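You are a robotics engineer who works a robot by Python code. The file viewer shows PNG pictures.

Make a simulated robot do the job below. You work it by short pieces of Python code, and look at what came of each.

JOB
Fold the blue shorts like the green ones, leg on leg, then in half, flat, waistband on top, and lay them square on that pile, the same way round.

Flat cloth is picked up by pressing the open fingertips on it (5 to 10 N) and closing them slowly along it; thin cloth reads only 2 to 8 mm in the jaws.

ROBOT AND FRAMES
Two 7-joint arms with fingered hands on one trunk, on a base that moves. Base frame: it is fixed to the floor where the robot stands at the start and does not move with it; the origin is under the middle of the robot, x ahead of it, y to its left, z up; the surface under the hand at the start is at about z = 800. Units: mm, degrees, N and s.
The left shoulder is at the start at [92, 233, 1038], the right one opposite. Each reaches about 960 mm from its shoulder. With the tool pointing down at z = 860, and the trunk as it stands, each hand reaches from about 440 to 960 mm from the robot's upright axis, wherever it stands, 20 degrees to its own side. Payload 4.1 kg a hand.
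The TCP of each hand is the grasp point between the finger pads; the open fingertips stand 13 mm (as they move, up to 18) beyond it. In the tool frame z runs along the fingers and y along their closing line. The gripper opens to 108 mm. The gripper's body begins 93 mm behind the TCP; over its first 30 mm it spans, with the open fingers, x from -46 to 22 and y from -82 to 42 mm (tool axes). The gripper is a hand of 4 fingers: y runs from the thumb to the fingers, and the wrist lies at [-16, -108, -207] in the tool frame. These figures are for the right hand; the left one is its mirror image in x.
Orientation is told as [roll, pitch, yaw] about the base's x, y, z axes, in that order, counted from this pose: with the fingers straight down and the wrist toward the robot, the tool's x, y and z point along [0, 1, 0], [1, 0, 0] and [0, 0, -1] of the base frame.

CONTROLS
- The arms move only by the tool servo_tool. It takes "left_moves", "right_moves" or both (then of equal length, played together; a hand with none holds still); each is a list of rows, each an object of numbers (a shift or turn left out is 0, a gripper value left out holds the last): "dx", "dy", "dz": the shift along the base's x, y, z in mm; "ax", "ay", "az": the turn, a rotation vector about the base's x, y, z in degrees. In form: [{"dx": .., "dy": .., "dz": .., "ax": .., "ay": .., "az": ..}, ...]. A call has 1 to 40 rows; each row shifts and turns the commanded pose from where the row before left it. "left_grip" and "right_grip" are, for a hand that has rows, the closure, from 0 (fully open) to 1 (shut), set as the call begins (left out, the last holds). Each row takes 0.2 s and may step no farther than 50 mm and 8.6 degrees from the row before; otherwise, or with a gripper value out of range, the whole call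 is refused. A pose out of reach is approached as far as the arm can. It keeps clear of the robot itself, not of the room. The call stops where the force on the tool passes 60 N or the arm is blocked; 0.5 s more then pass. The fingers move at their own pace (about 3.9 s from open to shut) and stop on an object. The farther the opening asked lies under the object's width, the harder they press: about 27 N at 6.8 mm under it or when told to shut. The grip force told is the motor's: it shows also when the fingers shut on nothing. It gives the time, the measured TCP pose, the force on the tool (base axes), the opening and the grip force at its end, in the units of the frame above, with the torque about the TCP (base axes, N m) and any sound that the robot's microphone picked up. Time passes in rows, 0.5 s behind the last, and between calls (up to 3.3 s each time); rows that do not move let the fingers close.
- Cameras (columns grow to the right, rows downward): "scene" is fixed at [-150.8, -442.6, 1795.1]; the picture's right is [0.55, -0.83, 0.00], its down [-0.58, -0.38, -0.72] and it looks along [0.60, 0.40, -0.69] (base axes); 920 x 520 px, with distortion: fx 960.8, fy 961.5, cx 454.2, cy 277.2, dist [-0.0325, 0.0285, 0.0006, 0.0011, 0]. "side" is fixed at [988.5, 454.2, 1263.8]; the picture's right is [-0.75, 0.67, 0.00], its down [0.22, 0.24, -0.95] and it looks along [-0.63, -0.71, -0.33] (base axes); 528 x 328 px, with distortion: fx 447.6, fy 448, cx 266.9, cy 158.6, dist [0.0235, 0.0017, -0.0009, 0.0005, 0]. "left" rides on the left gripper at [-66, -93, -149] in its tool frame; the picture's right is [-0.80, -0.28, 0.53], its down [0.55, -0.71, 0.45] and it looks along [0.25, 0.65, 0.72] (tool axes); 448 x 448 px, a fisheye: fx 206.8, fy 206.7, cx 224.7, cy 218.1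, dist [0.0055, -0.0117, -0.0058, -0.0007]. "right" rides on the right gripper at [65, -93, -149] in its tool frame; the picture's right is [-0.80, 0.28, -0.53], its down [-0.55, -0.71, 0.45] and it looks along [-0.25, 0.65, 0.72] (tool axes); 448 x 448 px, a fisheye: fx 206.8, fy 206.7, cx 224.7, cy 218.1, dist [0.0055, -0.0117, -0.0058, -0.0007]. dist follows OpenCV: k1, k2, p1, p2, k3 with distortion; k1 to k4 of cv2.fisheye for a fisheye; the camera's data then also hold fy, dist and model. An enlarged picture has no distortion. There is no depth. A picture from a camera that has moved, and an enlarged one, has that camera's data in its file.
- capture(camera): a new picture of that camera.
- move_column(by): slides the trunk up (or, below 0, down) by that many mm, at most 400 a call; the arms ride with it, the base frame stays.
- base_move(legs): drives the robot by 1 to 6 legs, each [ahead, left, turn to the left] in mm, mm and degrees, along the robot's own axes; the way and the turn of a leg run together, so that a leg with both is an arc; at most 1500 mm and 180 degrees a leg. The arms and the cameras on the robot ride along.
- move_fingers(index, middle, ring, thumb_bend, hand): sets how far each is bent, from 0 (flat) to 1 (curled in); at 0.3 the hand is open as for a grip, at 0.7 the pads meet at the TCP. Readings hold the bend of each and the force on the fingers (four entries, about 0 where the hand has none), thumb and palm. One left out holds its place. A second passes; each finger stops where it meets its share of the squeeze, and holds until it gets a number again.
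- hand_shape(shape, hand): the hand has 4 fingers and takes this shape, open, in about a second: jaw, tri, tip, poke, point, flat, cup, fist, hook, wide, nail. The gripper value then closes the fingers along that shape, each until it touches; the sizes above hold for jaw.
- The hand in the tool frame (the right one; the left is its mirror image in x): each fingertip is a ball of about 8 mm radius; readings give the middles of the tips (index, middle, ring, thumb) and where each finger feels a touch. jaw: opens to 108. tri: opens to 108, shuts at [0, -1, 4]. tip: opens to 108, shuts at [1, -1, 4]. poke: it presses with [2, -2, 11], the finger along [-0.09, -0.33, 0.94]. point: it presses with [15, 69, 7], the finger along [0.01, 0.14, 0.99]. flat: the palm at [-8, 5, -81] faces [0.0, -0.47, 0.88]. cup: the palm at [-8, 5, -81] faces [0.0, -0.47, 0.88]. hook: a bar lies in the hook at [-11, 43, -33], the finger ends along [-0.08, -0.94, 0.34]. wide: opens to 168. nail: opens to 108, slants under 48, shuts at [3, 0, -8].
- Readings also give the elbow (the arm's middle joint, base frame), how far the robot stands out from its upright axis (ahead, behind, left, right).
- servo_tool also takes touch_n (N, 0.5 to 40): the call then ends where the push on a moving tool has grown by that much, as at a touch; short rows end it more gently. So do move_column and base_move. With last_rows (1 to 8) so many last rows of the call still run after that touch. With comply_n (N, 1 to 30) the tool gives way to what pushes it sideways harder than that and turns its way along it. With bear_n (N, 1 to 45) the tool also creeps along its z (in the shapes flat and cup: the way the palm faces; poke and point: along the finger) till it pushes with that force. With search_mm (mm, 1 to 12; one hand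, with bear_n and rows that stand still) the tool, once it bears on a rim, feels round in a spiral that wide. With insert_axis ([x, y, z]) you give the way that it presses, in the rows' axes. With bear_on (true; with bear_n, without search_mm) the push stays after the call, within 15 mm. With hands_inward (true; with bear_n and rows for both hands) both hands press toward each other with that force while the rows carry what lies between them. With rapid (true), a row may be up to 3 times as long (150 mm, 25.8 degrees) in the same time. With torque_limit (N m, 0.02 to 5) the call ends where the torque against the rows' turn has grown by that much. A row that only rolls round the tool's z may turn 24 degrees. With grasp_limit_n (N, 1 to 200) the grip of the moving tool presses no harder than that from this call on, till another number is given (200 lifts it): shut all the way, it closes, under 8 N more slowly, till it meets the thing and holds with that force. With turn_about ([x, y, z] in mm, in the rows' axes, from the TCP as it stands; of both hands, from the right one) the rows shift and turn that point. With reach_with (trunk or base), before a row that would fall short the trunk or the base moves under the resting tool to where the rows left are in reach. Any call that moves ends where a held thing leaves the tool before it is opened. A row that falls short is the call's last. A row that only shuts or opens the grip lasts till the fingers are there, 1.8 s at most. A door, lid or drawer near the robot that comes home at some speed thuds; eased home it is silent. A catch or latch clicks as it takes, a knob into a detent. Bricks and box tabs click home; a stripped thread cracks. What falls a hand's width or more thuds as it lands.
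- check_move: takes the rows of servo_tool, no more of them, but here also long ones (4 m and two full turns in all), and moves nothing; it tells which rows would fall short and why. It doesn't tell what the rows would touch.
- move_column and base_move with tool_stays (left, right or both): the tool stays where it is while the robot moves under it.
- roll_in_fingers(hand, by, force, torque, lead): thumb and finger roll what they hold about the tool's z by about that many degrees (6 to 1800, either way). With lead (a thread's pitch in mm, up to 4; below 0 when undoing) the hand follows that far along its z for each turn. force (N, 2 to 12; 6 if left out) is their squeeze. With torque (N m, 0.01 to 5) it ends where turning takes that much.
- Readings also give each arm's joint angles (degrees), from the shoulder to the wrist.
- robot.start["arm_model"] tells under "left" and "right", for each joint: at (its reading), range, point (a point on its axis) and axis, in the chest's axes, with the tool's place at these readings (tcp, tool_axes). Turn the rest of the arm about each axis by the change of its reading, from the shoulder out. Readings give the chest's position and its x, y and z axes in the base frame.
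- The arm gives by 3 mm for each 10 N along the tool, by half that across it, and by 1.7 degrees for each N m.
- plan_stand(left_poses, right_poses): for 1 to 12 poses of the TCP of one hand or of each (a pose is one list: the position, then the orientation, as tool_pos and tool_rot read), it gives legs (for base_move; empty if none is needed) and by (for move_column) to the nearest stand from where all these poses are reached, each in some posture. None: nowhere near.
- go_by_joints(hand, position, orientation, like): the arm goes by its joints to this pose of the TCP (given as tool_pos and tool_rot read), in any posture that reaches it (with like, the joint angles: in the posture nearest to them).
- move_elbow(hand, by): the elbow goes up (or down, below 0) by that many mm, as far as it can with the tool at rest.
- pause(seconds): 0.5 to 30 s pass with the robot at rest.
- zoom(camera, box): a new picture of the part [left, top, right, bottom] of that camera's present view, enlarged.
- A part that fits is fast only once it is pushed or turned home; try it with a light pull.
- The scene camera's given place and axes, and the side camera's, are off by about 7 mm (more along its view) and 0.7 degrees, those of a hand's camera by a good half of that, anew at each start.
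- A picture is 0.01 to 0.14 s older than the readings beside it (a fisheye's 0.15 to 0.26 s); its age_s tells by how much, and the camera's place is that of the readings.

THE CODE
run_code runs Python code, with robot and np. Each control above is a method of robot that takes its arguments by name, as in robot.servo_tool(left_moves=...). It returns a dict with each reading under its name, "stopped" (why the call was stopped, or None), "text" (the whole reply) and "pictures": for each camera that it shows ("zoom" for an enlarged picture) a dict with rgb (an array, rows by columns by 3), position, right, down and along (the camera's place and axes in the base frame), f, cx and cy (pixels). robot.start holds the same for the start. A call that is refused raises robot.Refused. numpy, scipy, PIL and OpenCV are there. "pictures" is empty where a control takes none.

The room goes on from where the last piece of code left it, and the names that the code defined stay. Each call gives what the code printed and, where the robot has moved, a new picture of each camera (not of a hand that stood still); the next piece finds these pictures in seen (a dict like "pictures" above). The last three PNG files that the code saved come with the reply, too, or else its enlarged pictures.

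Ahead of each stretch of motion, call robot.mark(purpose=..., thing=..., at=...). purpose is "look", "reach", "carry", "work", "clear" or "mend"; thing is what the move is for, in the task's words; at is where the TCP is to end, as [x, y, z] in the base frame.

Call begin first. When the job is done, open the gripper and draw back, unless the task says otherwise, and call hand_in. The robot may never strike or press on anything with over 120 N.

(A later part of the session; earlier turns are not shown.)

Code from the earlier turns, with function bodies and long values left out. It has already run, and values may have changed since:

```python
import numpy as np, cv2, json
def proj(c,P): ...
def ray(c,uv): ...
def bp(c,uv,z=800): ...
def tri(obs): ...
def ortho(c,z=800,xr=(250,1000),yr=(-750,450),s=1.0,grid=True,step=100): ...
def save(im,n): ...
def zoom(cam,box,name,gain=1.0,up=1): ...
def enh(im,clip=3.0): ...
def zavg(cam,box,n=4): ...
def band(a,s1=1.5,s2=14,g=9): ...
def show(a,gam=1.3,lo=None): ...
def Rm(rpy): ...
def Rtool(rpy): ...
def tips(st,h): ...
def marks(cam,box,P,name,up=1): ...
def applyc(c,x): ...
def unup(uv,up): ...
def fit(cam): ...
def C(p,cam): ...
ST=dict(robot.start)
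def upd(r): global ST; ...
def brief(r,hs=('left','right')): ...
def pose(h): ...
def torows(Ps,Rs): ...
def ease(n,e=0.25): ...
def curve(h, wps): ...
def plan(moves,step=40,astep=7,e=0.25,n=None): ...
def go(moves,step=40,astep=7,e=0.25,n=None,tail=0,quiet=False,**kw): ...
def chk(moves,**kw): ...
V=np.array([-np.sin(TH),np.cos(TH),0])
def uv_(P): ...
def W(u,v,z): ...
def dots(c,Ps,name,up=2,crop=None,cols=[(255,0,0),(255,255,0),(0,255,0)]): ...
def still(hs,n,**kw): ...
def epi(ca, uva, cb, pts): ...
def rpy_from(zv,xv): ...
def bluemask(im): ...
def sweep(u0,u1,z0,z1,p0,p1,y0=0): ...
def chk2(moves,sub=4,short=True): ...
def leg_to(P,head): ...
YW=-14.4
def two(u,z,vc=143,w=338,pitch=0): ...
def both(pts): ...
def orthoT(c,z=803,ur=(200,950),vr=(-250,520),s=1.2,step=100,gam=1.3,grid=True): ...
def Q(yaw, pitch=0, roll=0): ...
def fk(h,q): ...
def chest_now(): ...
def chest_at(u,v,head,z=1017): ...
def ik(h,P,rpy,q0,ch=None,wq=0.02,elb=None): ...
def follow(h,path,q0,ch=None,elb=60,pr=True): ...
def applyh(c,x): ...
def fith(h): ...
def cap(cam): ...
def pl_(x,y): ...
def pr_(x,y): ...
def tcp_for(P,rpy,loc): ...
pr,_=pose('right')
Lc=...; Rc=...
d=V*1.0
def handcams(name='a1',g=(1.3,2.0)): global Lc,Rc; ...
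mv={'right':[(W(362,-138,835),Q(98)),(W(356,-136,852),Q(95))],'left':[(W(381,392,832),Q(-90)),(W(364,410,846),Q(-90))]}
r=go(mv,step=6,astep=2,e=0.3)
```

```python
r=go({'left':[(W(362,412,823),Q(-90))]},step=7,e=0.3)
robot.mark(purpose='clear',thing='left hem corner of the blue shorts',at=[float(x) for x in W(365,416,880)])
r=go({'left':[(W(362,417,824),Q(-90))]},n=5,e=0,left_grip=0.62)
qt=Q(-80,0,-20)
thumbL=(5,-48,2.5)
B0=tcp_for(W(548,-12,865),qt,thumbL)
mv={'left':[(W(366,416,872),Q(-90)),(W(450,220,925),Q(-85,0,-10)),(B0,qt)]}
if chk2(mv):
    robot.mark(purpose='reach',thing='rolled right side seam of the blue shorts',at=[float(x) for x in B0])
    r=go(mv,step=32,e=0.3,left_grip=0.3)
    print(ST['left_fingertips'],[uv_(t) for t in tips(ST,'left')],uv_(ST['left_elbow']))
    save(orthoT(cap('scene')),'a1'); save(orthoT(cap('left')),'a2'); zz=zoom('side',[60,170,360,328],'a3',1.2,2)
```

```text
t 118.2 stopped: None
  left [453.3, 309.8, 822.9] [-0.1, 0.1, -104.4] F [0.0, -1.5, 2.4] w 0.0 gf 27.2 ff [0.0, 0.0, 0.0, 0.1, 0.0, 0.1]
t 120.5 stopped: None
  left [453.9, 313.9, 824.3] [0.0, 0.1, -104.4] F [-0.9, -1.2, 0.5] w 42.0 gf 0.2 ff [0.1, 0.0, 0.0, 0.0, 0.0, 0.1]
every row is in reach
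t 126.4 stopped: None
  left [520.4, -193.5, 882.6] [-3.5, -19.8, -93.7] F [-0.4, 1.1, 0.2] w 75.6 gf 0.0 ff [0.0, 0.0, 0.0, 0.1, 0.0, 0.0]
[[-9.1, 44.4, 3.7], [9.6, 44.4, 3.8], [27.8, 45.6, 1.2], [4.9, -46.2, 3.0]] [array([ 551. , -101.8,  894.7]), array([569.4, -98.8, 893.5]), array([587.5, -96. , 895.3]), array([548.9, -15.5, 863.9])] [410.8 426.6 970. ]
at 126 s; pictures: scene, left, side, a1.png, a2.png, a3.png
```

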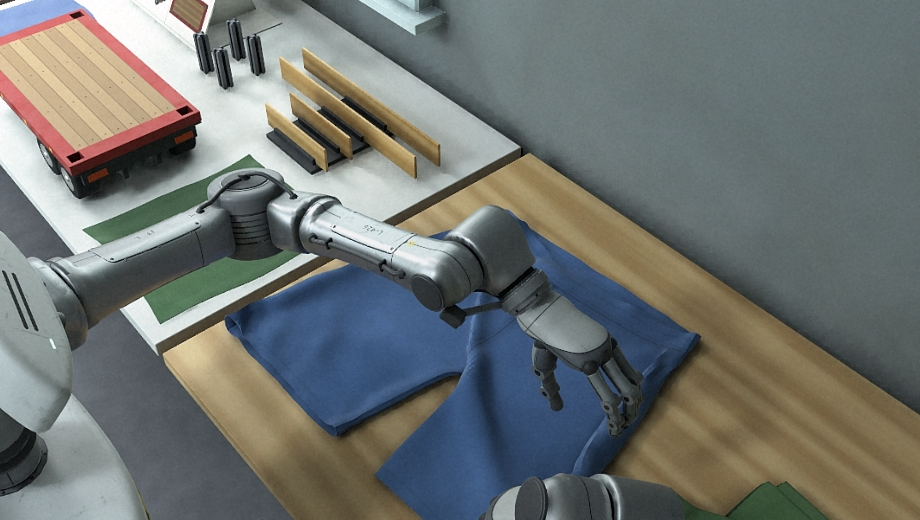

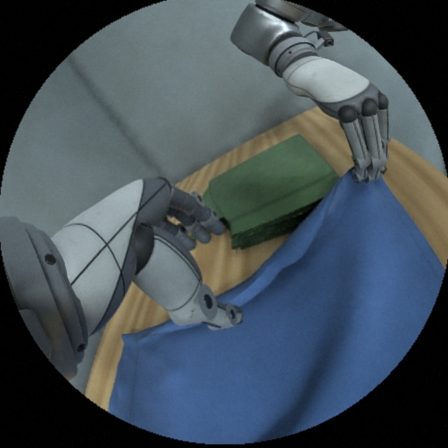

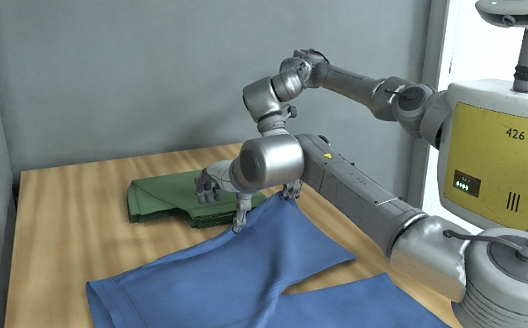

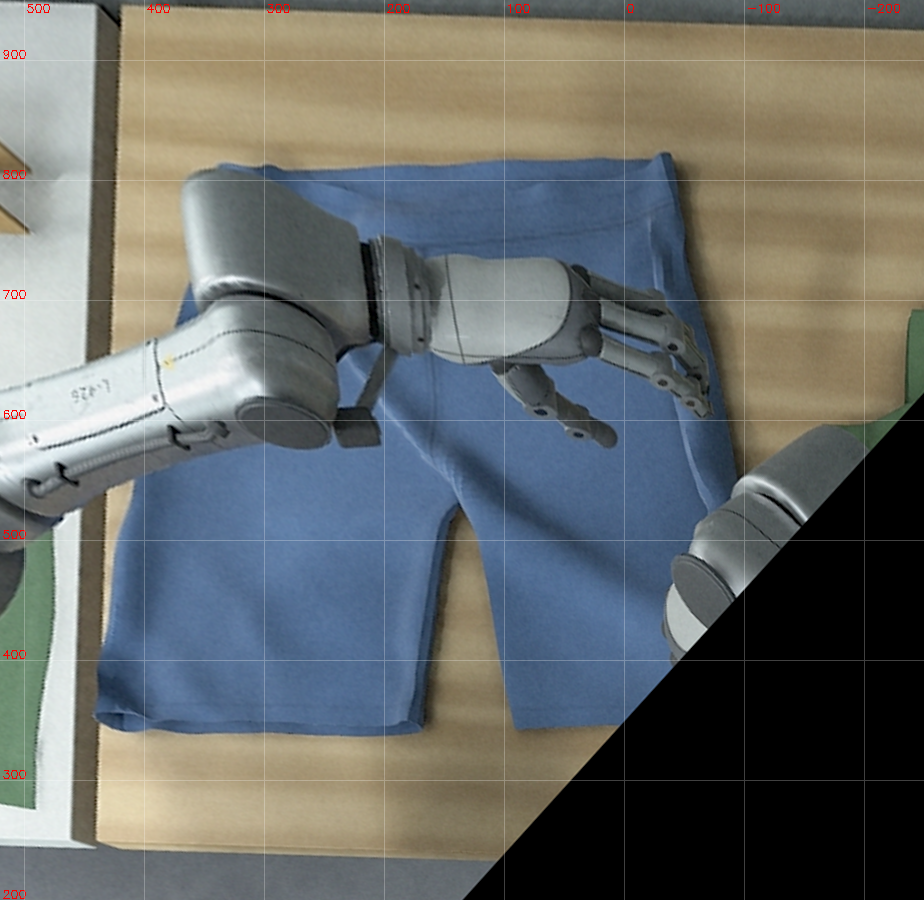

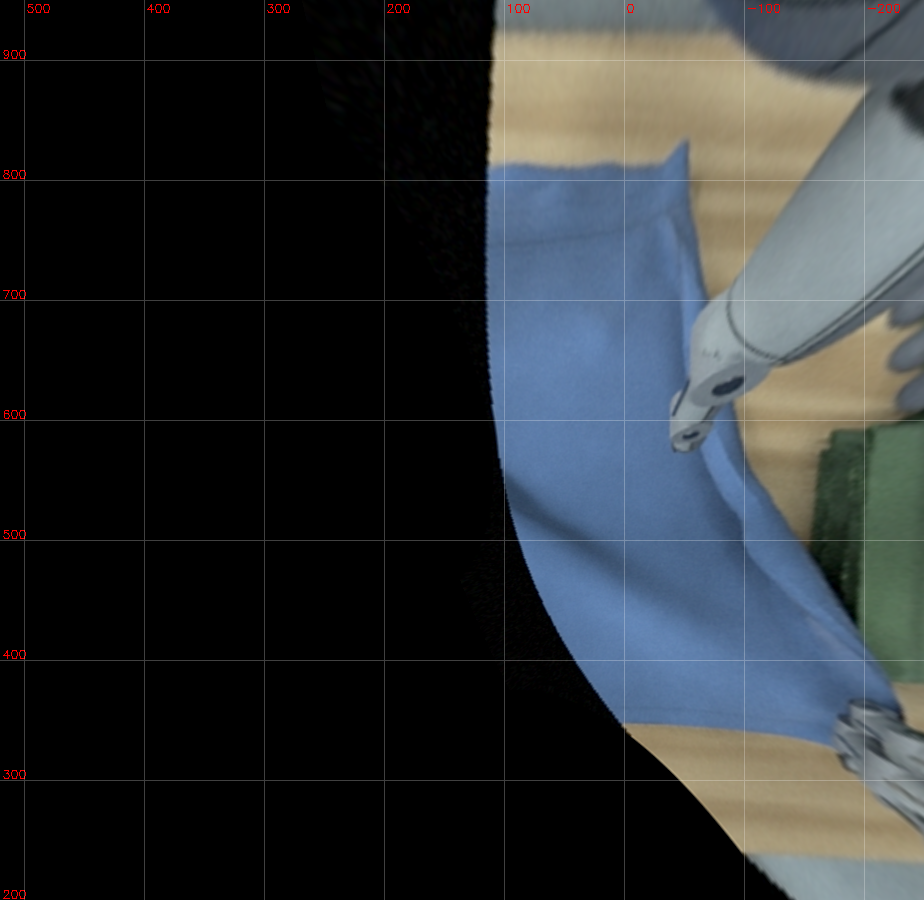

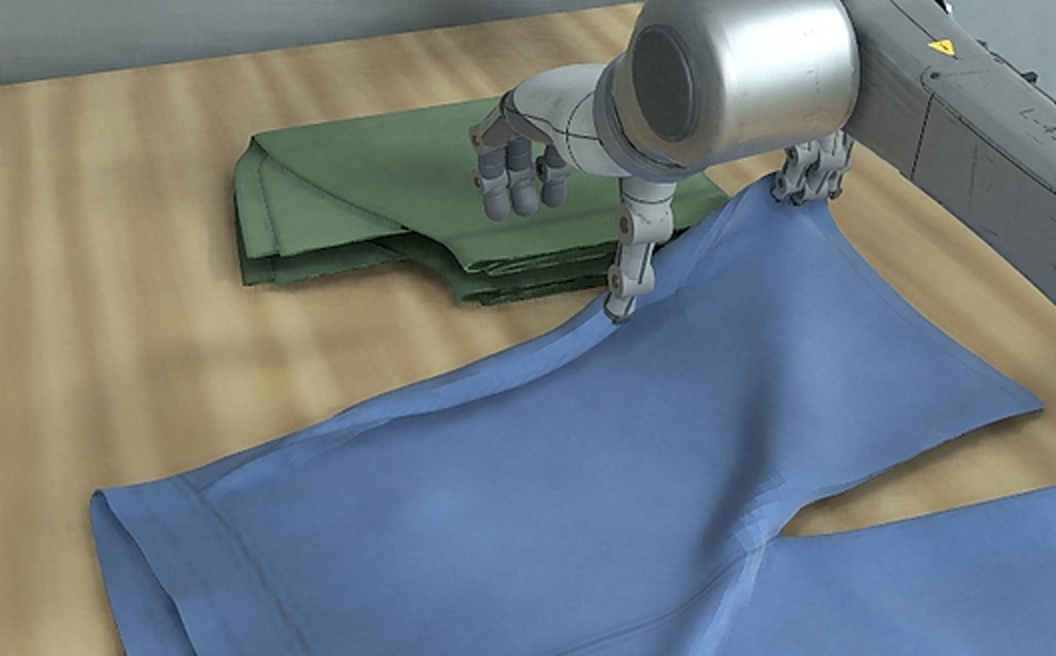

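```python
sc=cap('scene')
for nm,a,zz_ in [('white near corner',(158,345),825),('white far corner',(521,147),825),('truck wheel',(76,197),825),('truck wheel2',(183,155),825),('board1',(416,178),828),('board2',(439,166),828),('rack',(312,174),825),('green cloth',(336,234),825)]:
    print(nm,uv_(bp(sc,a,zz_)))
def segd(a,b,c,d):
    t=np.linspace(0,1,15)[:,None]; A=a+(b-a)*t; B=c+(d-c)*t; return np.min(np.linalg.norm(A[:,None]-B[None],axis=-1))
def caps(pts,P): return [(pts[1],pts[3],60),(pts[3],pts[5],52),(pts[5],pts[6],50),(pts[6],np.array(P),45)]
def trial(stand,LP,RP,pr=False):
    ch=chest_at(*stand); oL=follow('left',LP,ST['left_joint angles'],ch,pr=pr); oR=follow('right',RP,ST['right_joint angles'],ch,pr=pr)
    cl=[min(segd(a,b,c,d)-r1-r2 for a,b,r1 in caps(l[2],lp[0]) for c,d,r2 in caps(r[2],rp[0])) for l,r,lp,rp in zip(oL,oR,LP,RP)]
    print(stand,'errL',[round(o[1]) for o in oL],'errR',[round(o[1]) for o in oR],'clear',np.round(cl),'j4',[int(o[0][3]) for o in oL],[int(o[0][3]) for o in oR])
LP=[(W(790,-35,815),Q(-70,-15)),(W(788,145,960),Q(-75,-15)),(W(785,320,830),Q(-70,-15))]
RP=[(W(358,-136,825),Q(95)),(W(358,135,1030),Q(90,0,10)),(W(355,400,835),Q(90,0,25))]
for stand in [(0,140,0,1017),(0,140,0,1100),(10,180,-10,1100),(20,200,-10,1100),(20,240,-15,1100),(30,170,0,1100),(-10,200,-15,1100)]:
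    trial(stand,LP,RP)
```

```text
white near corner [247.2 436.8 825. ]
white far corner [924.8 418.5 825. ]
truck wheel [309.3 803.6 825. ]
truck wheel2 [492.9 783.6 825. ]
board1 [738.  471.3 828. ]
board2 [786.2 469.7 828. ]
rack [622.1 596.3 825. ]
green cloth [562.4 453.3 825. ]
(0, 140, 0, 1017) errL [0, 0, 0] errR [5, 3, 0] clear [333. 193. 139.] j4 [56, 73, 83] [142, 142, 123]
(0, 140, 0, 1100) errL [0, 0, 0] errR [3, 26, 0] clear [331. 217. 188.] j4 [51, 76, 80] [142, 142, 114]
(10, 180, -10, 1100) errL [0, 0, 0] errR [0, 9, 0] clear [335. 228. 189.] j4 [67, 90, 95] [137, 142, 115]
(20, 200, -10, 1100) errL [0, 0, 0] errR [0, 18, 0] clear [335. 239. 195.] j4 [67, 91, 98] [137, 142, 119]
(20, 240, -15, 1100) errL [0, 0, 0] errR [0, 5, 0] clear [335. 256. 201.] j4 [66, 93, 102] [129, 142, 121]
(30, 170, 0, 1100) errL [0, 0, 0] errR [7, 50, 0] clear [334. 235. 199.] j4 [58, 84, 90] [142, 142, 121]
(-10, 200, -15, 1100) errL [0, 0, 0] errR [0, 0, 0] clear [335. 233. 193.] j4 [65, 89, 95] [129, 139, 113]
at 126 s; pictures: none, as the robot has not moved
```

```python
robot.mark(purpose='reach',thing='right waistband corner of the blue shorts',at=[float(x) for x in W(790,-35,815)])
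r=upd(robot.move_column(by=85,tool_stays='both')); brief(r)
r=upd(robot.base_move(legs=[leg_to(W(-10,200,0),YW-15)],tool_stays='both')); brief(r)
def stand(): x,y,h=ST['robot x, y, heading']; return [*uv_([x,y,0])[:2],round(h-YW,1),ST['chest position'][2]]
def rep(): print('stand',stand(),'L',uv_(pose('left')[0]),'R',uv_(pose('right')[0]),'elbows',uv_(ST['left_elbow']),uv_(ST['right_elbow']))
rep(); save(orthoT(cap('scene')),'a1')
```

```text
t 128.4 stopped: None
  left [521.2, -192.9, 882.6] [-3.4, -19.6, -93.7] F [1.2, 0.2, 0.8] w 75.6 gf 0.0 ff [0.0, 0.0, 0.0, 0.0, 0.0, 0.1]
  right [311.2, -221.3, 850.1] [-0.1, 0.0, 80.7] F [0.7, 1.0, 0.1] w 0.0 gf 26.3 ff [0.0, 0.0, 0.0, 0.0, 0.1, 0.0]
t 131.9 stopped: None
  left [520.2, -193.6, 882.9] [-3.6, -19.5, -93.6] F [0.8, -0.3, 0.6] w 75.6 gf 0.0 ff [0.1, 0.0, 0.1, 0.0, 0.0, 0.1]
  right [310.2, -221.8, 850.4] [-0.1, -0.2, 80.7] F [1.5, 1.3, 0.0] w 0.0 gf 26.9 ff [0.1, 0.0, 0.0, 0.0, 0.1, 0.0]
stand [np.float64(-8.8), np.float64(204.4), -15.1, 1099.6] L [552.  -58.1 882.9] R [ 355.6 -137.7  850.4] elbows [492.9 448.7 972. ] [  86.1 -423.8 1073. ]
at 132 s; pictures: scene, side, a1.png
```

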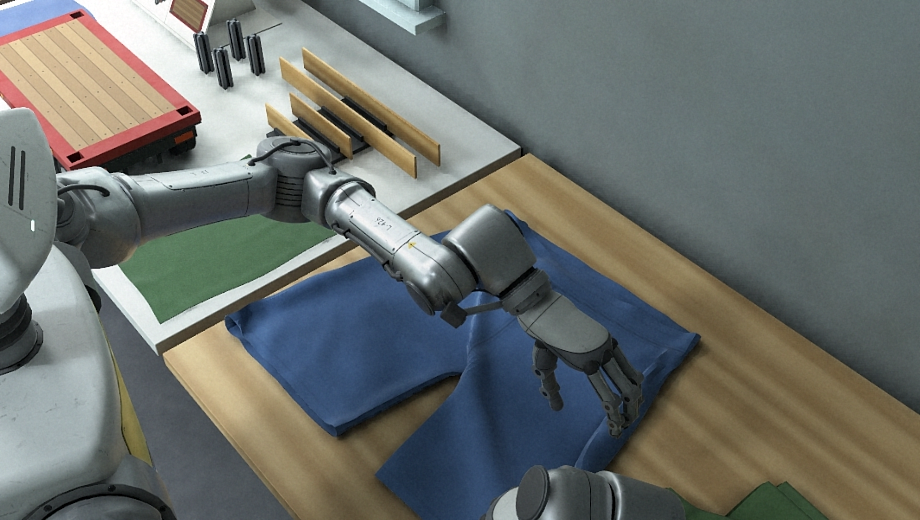

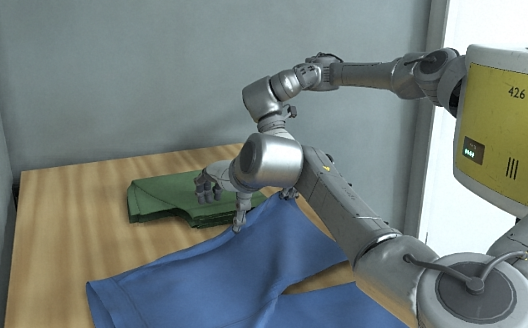

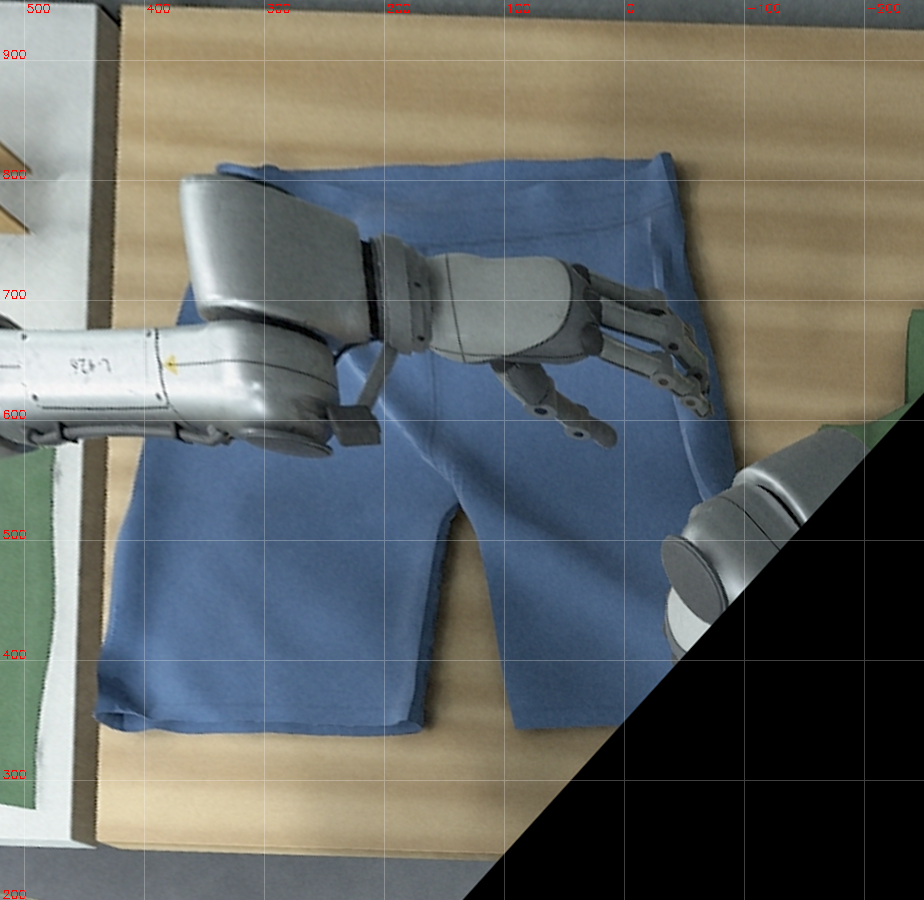

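```python
r=upd(robot.move_elbow(hand='left',by=130)); rep()
thumbL=ST['left_fingertips'][3]; qt=Q(-80,0,-24)
def TB(u,v,z,q=None): q=qt if q is None else q; return (tcp_for(W(u,v,z),q,thumbL),q)
m1={'left':[TB(565,-16,835),TB(572,-22,813.5)],'right':[(W(360,-136,838),Q(95)),(W(364,-136,824),Q(95))]}
m2={'left':[TB(580,-70,813),TB(592,-112,813),TB(660,-96,813),TB(730,-66,813.5)]}
if chk2({'left':m1['left']+m2['left']}):
    robot.mark(purpose='work',thing='rolled right side seam of the blue shorts, stroked flat',at=[float(x) for x in m2['left'][-1][0]])
    r=go(m1,step=12,e=0.3,quiet=True); print([uv_(t) for t in tips(ST,'left')])
    r=go(m2,step=13,e=0.15); print([uv_(t) for t in tips(ST,'left')]); rep()
    save(orthoT(cap('scene')),'a1'); zz=zoom('side',[60,170,360,328],'a3',1.2,2)
```

```text
stand [np.float64(-8.8), np.float64(204.4), -15.1, 1097.5] L [552.3 -57.8 883. ] R [ 355.6 -137.6  850.5] elbows [ 518.3  454.2 1095. ] [  86.4 -424.9 1072. ]
every row is in reach
[array([ 573.7, -105. ,  850.2]), array([ 592.2, -102.1,  848.8]), array([610.3, -99.2, 850.4]), array([571.9, -21.1, 813.3])]
t 141.2 stopped: None
  left [684.5, -286.8, 834.8] [-4.5, -23.6, -93.5] F [-0.5, -0.8, -0.6] w 75.6 gf 0.1 ff [0.0, 0.0, 0.0, 0.0, 0.1, 0.0]
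[array([ 733. , -150.5,  849.8]), array([ 751.5, -147.5,  848.4]), array([ 769.6, -144.7,  850. ]), array([731.1, -66.4, 813.2])]
stand [np.float64(-8.8), np.float64(204.4), -15.1, 1099.7] L [ 734.3 -107.6  834.8] R [ 364.  -136.3  824.3] elbows [ 506.5  295.2 1132. ] [  93.6 -420.9 1055. ]
at 141 s; pictures: scene, right, left, side, a1.png, a3.png
```

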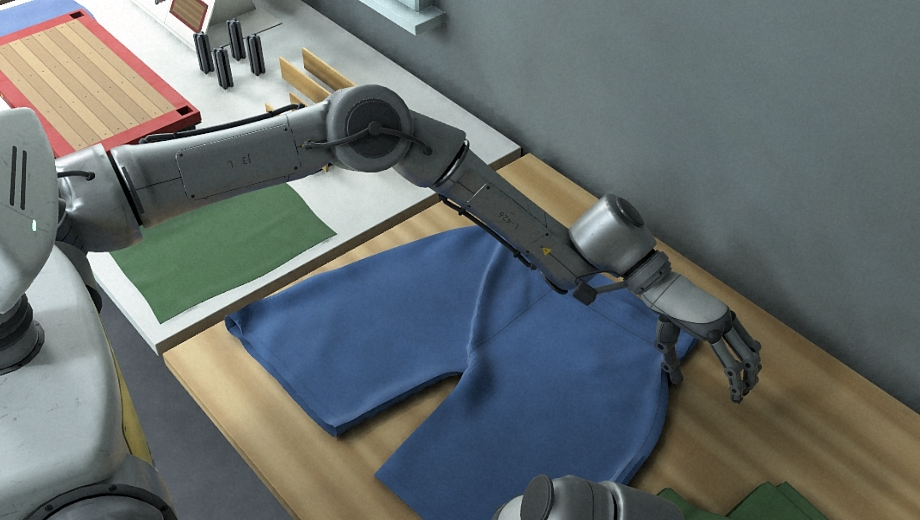

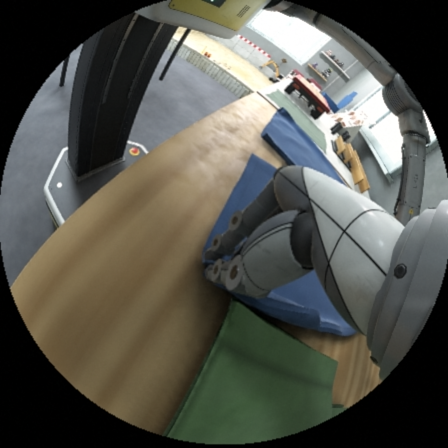

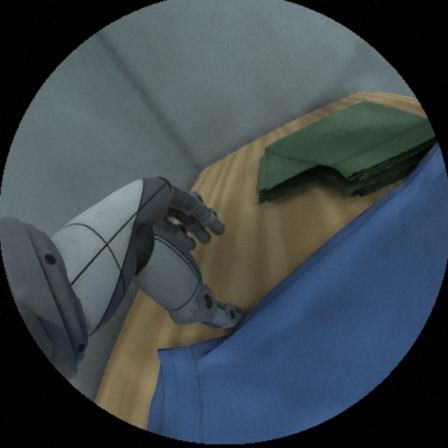

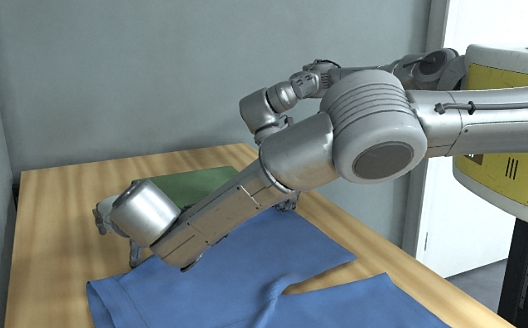

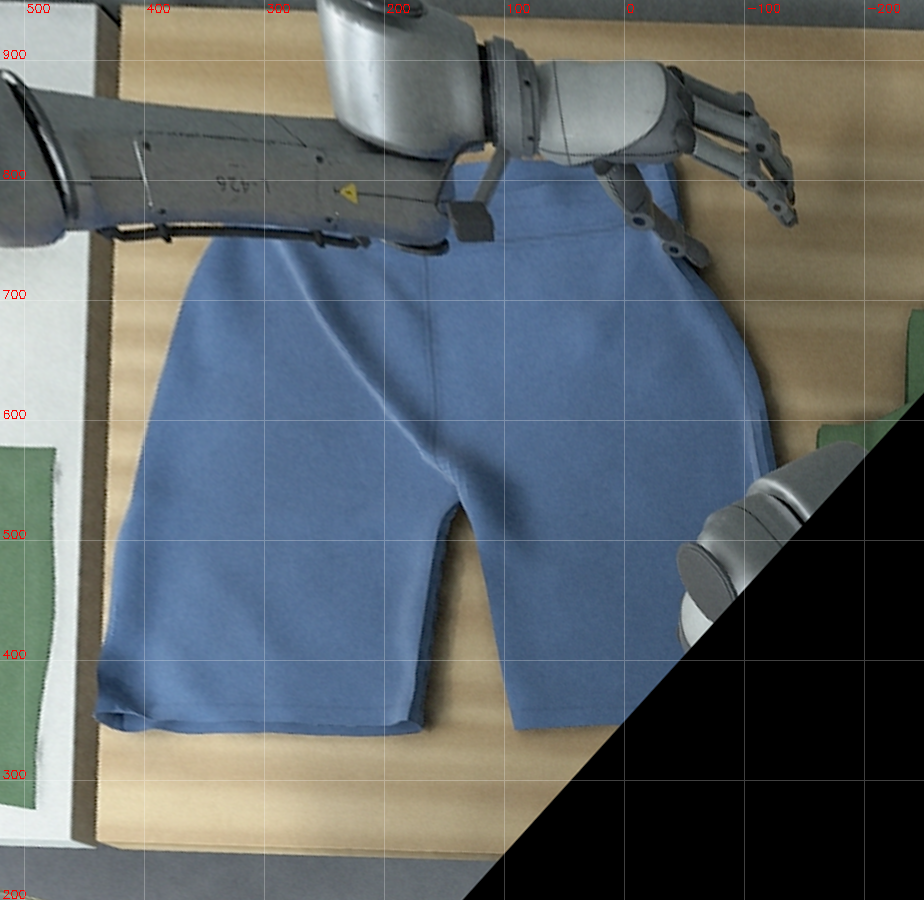

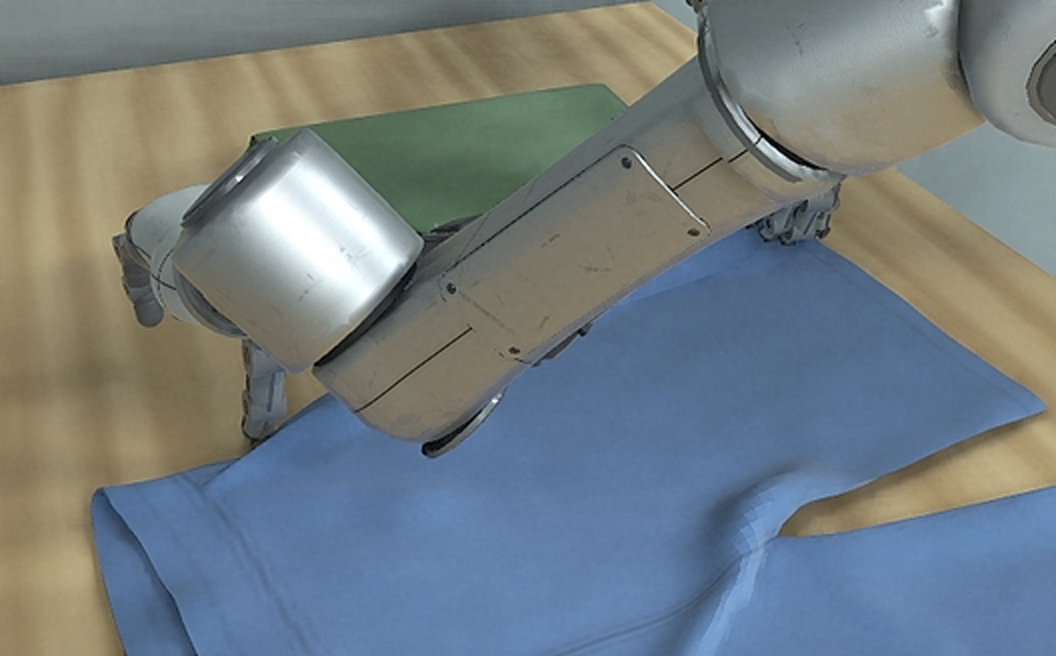

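```python
ql=Q(-80,-10)
mv={'left':[(pose('left')[0]+np.array([0,0,25]),Q(-80,-2,-18)),(W(786,-42,868),ql)]}
if chk2({'left':mv['left']+[(W(786,-42,815),ql)]}):
    robot.mark(purpose='reach',thing='right waistband corner of the blue shorts',at=[float(x) for x in W(786,-42,815)])
    r=go(mv,step=20,astep=5,e=0.3,left_grip=0.42); rep()
    zs=C(zavg('side',[62,262,150,317],3),'side'); save(cv2.resize(band(zs['avg'],0.8,10,3),None,fx=2,fy=2,interpolation=cv2.INTER_CUBIC),'a1')
    zc=C(zavg('scene',[630,300,730,390],3),'scene'); save(band(zc['avg'],1.2,14,3),'a2')
    Lc=cap('left'); save(orthoT(Lc,808,ur=(660,860),vr=(-120,100),s=4,step=20,gam=1.6),'a3')
```

```text
every row is in reach
t 143.5 stopped: None
  left [750.5, -236.7, 868.5] [10.0, -1.7, -94.5] F [-1.4, -1.0, -0.9] w 62.2 gf 0.0 ff [0.0, 0.0, 0.0, 0.0, 0.0, 0.1]
stand [np.float64(-8.8), np.float64(204.4), -15.1, 1099.6] L [785.8 -42.6 868.5] R [ 363.8 -136.3  824.4] elbows [ 493.5  273.3 1188. ] [  93.6 -420.9 1055. ]
at 143 s; pictures: scene, left, side, a1.png, a2.png, a3.png
```

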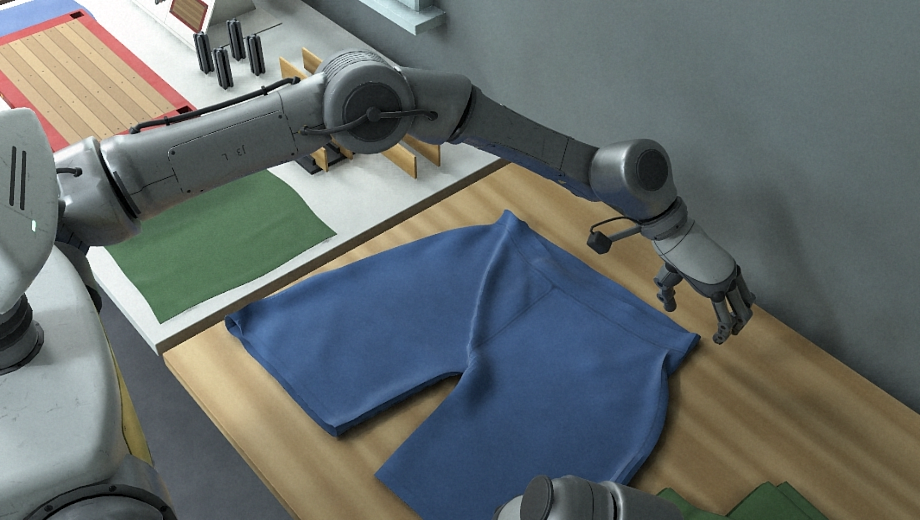

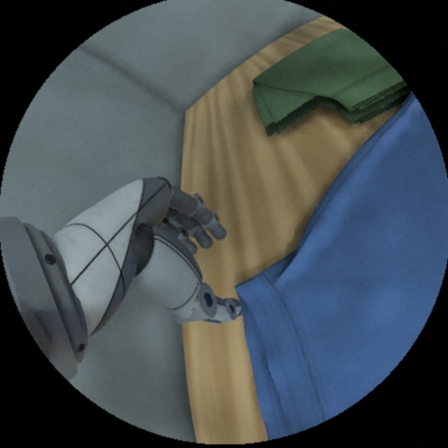

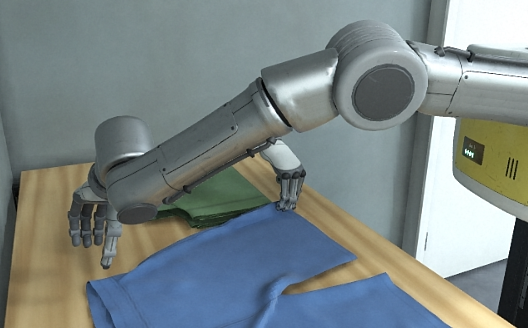

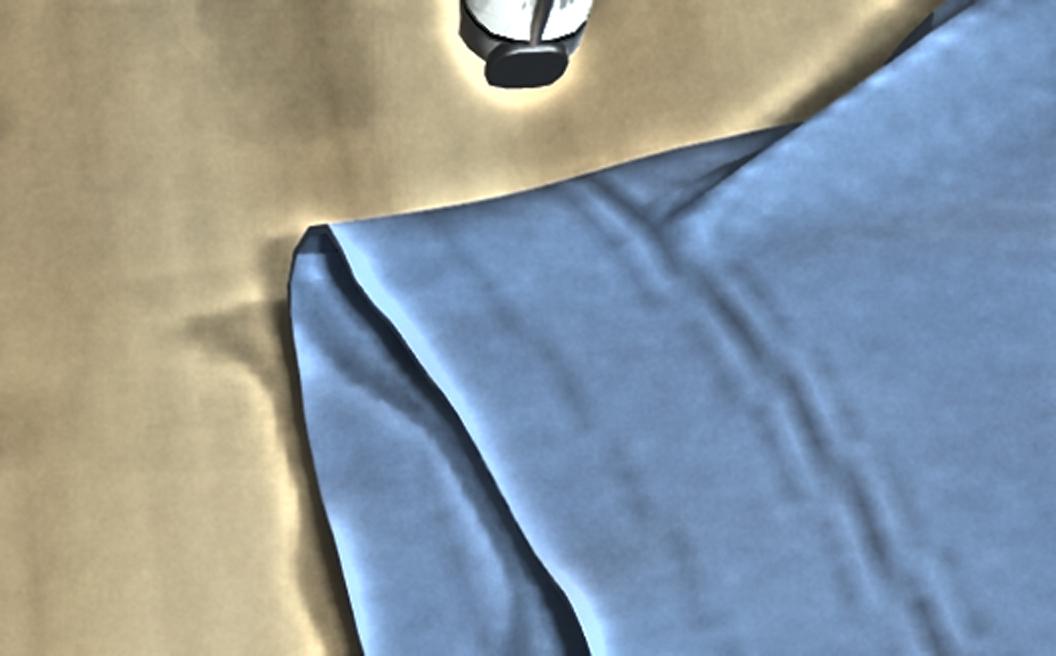

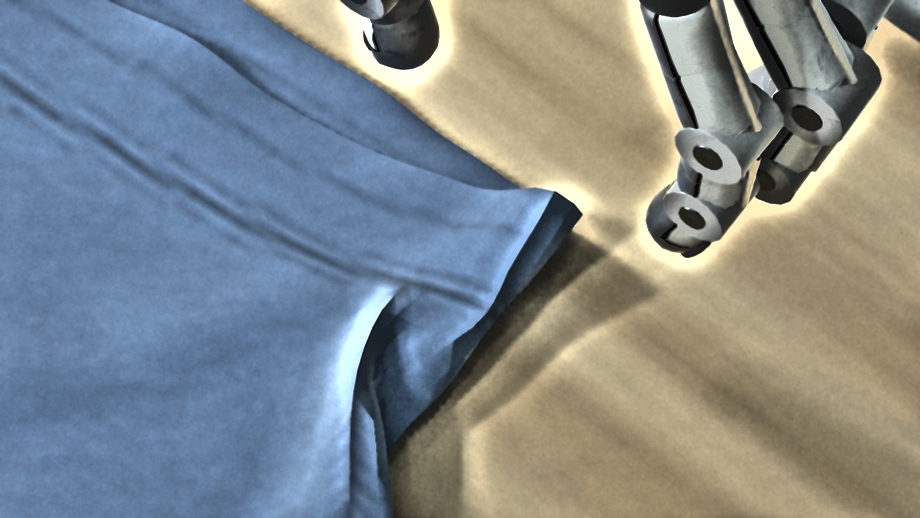

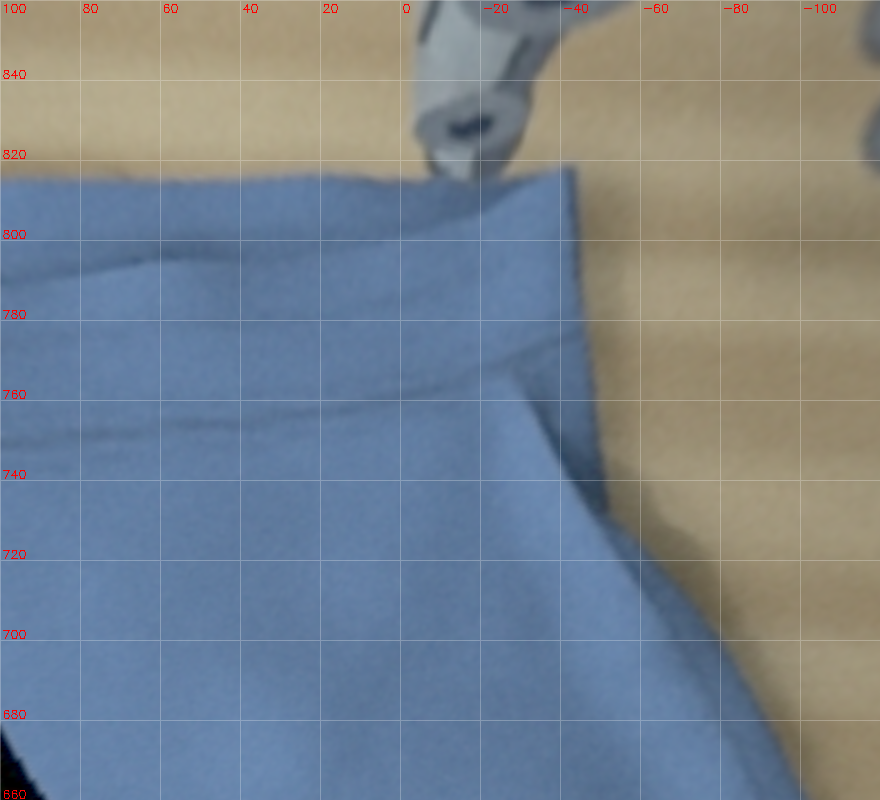

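```python
P,e=tri([(zc,(555,192)),(zs,unup((326,226),2))]); print(uv_(P),e)
SF=cap('scene'); save(orthoT(SF),'a1')
r=go({'left':[(W(791,-38,840),ql),(W(792,-38,818),ql)]},step=14,e=0.3,quiet=True)
robot.mark(purpose='work',thing='right waistband corner of the blue shorts',at=[float(x) for x in W(792,-38,815)])
r=still(['left'],3,bear_n=4)
print([uv_(t) for t in tips(ST,'left')])
r=still(['left'],10,bear_n=4,left_grip=1.0)
print([uv_(t) for t in tips(ST,'left')])
zz=zoom('side',[55,235,175,310],'a2',1.2,2); zz=zoom('scene',[620,280,760,390],'a3',1.6)
```

```text
[810.7 -37.9 818.2] [1.0, 1.0]
t 146.8 stopped: None
  left [757.7, -232.7, 815.4] [10.1, -1.6, -94.5] F [-0.3, -0.2, 1.5] w 62.4 gf 0.1 ff [0.0, 0.0, 0.0, 0.0, 0.0, 0.1]
[array([789.9, -77.1, 810.9]), array([808.8, -74.1, 814.2]), array([826.8, -71.4, 820.3]), array([789. ,   1.2, 812.1])]
t 151.7 stopped: None
  left [757.6, -233.2, 817.3] [10.1, -1.7, -94.5] F [0.3, -0.7, 4.3] w 0.0 gf 26.7 ff [0.0, 0.0, 0.1, 0.1, 0.1, 0.0]
[array([784.2, -40.5, 811.7]), array([800.5, -39.2, 814.1]), array([817.9, -32.1, 822. ]), array([790. , -25.3, 813.2])]
at 152 s; pictures: scene, left, side, a1.png, a2.png, a3.png
```

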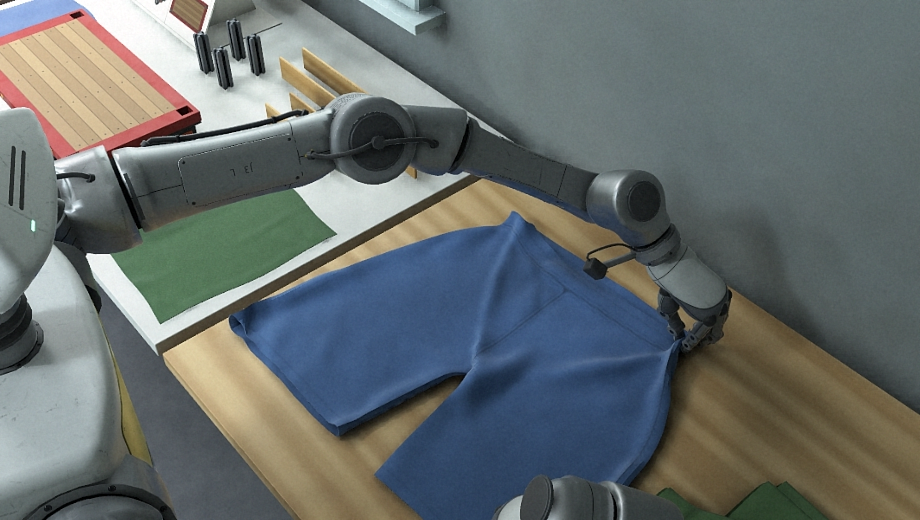

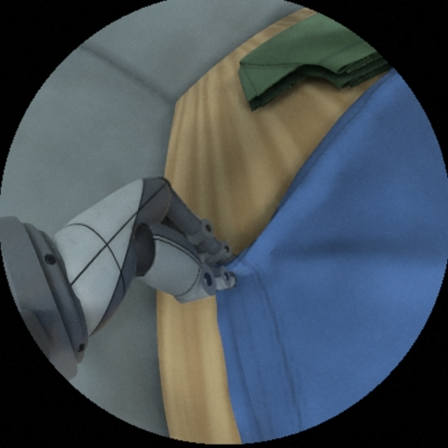

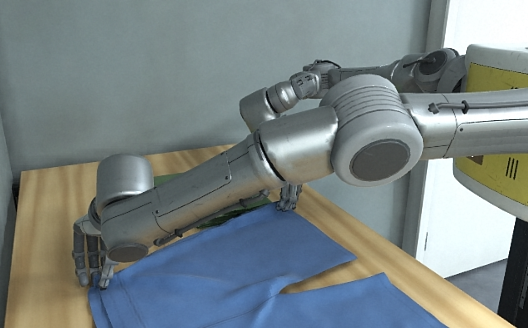

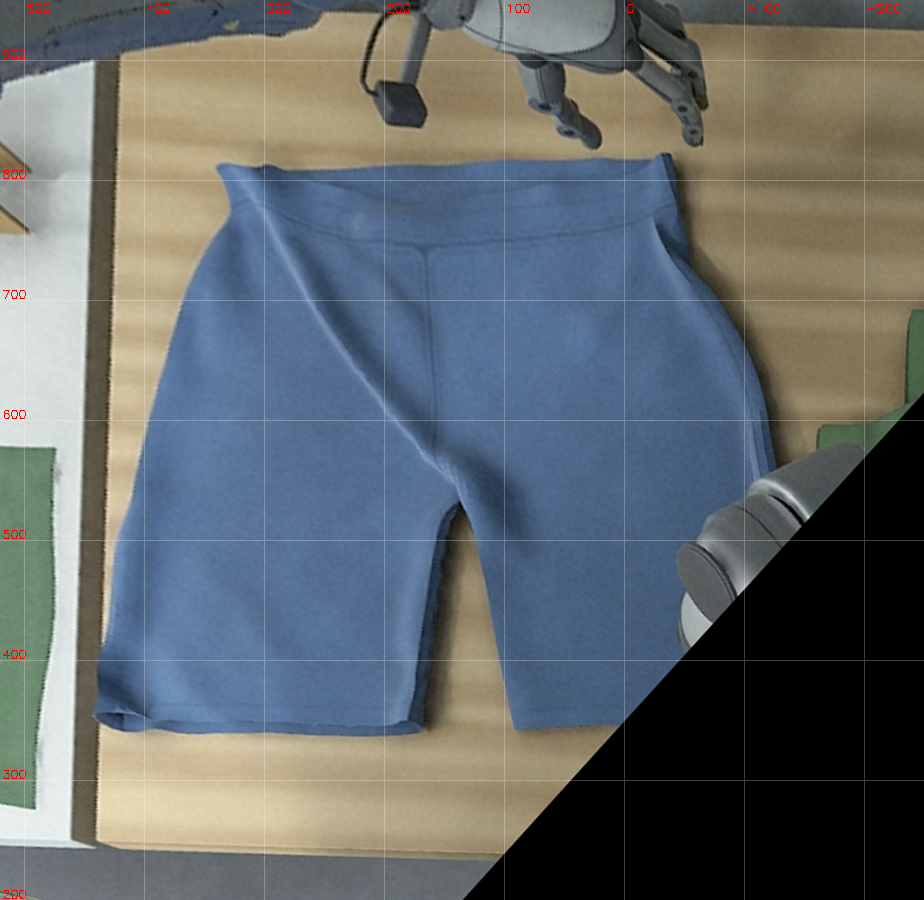

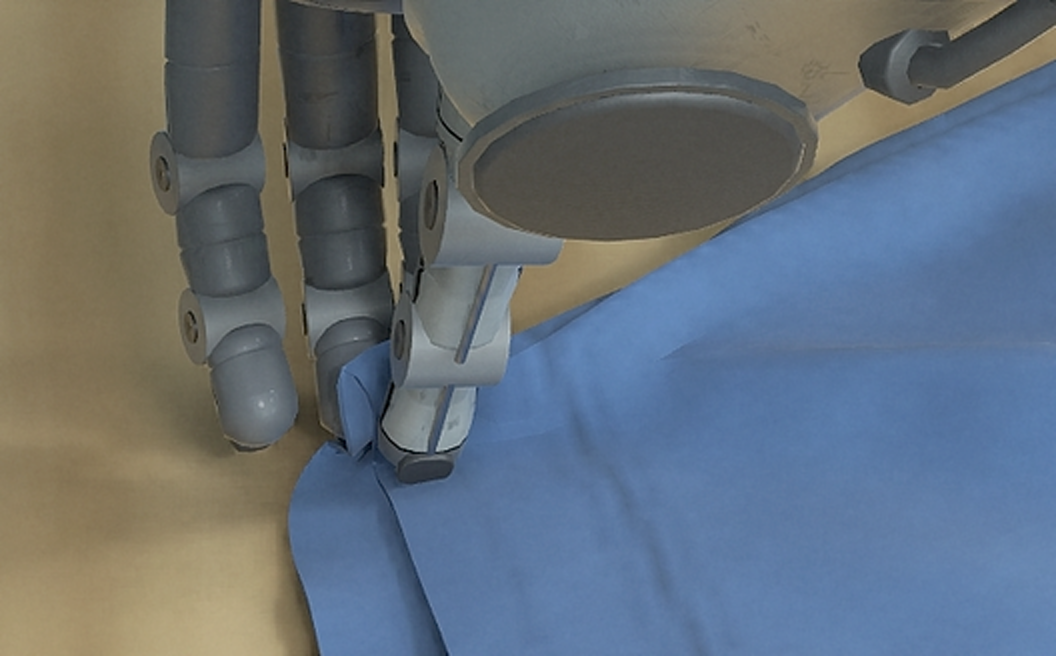

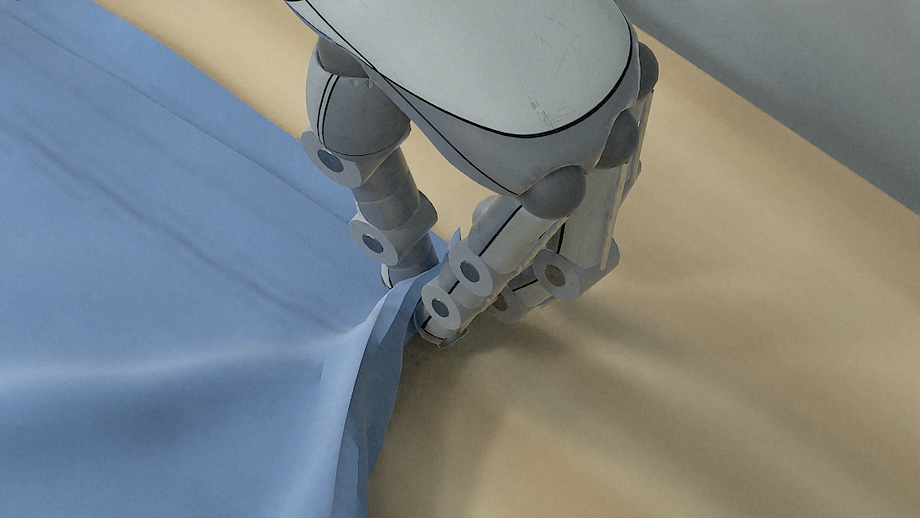

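```python
SF=C(zavg('scene',[210,190,730,520],2),'scene'); save(orthoT(SF,804,ur=(300,860),vr=(-180,480),s=1.6,step=50),'a1'); rep()
```

```text
stand [np.float64(-8.8), np.float64(204.5), -15.1, 1099.8] L [791.8 -37.5 817.3] R [ 363.8 -136.3  824.4] elbows [ 503.6  286.2 1125. ] [  93.4 -420.  1053. ]
at 152 s; pictures: a1.png
```

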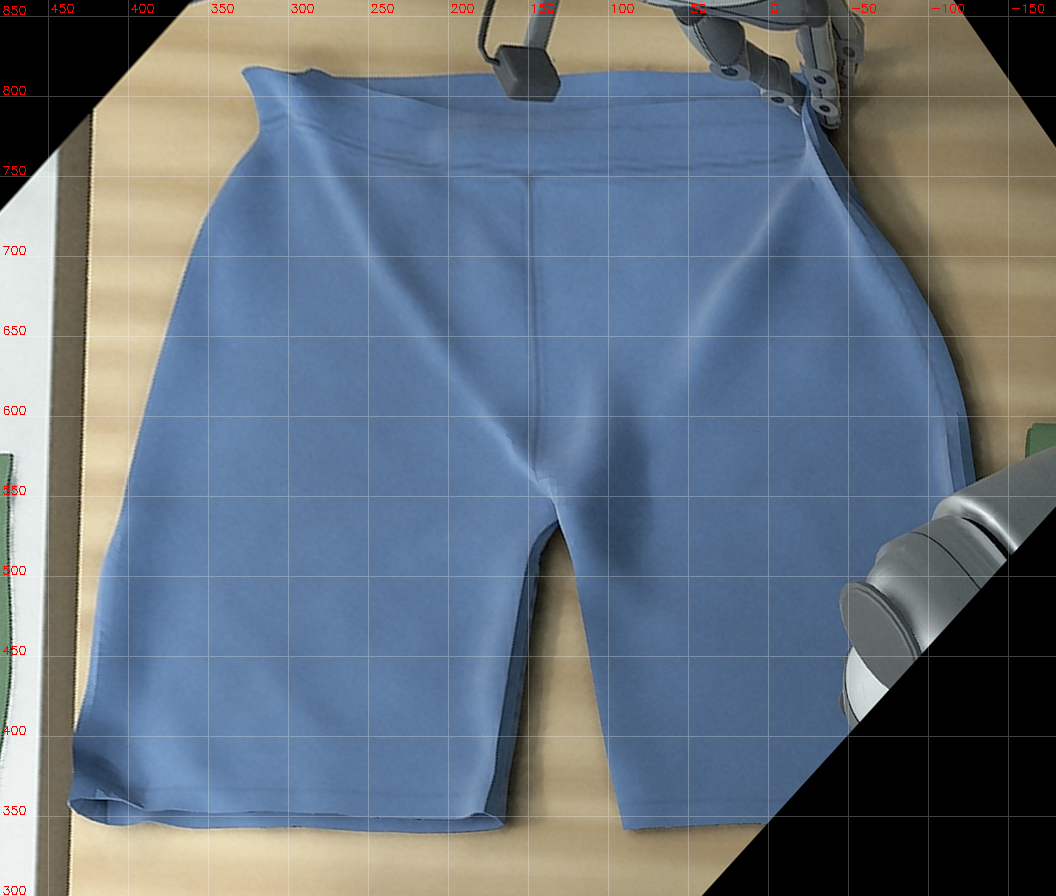

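```python
def arc(th):
    t=th/180.; c=np.cos(np.radians(th)); s=np.sin(np.radians(th))
    Lv=(-37.5+296)/2-(296+37.5)/2*c; Lz=817+(836-817)*t+ 140*s; Lu=791.8+(785-791.8)*t
    Rv=(-136.3+398)/2-(398+136.3)/2*c; Rz=824+(840-824)*t+ 240*s; Ru=363.8+(360-363.8)*t
    return (W(Lu,Lv,Lz),Q(-80-15*t,-10,10*t)),(W(Ru,Rv,Rz),Q(95-10*t,0,22*t))
full=both([arc(a) for a in range(20,181,20)])
if chk2(full,sub=3):
    robot.mark(purpose='work',thing='blue shorts, folded leg on leg',at=[float(x) for x in arc(180)[1][0]])
    r=go(both([arc(a) for a in (10,25,40,55,70,85,100)]),step=24,astep=4,e=0.3); rep()
```

```text
every row is in reach
t 157.4 stopped: None
  left [802.5, -42.1, 964.0] [9.5, 5.2, -102.6] F [-0.1, -0.4, 0.8] w 0.0 gf 27.1 ff [0.0, 0.1, 0.0, 0.0, 0.1, 0.1]
  right [395.1, 82.3, 1069.2] [0.4, -12.2, 75.1] F [2.2, 2.4, -1.4] w 0.0 gf 27.1 ff [0.0, 0.0, 0.0, 0.0, 0.0, 0.0]
stand [np.float64(-8.8), np.float64(204.4), -15.1, 1099.9] L [787.8 158.8 964. ] R [ 362.2  178.  1069.2] elbows [ 498.2  448.  1248. ] [ 307.2 -295.9 1161. ]
at 158 s; pictures: scene, right, left, side
```

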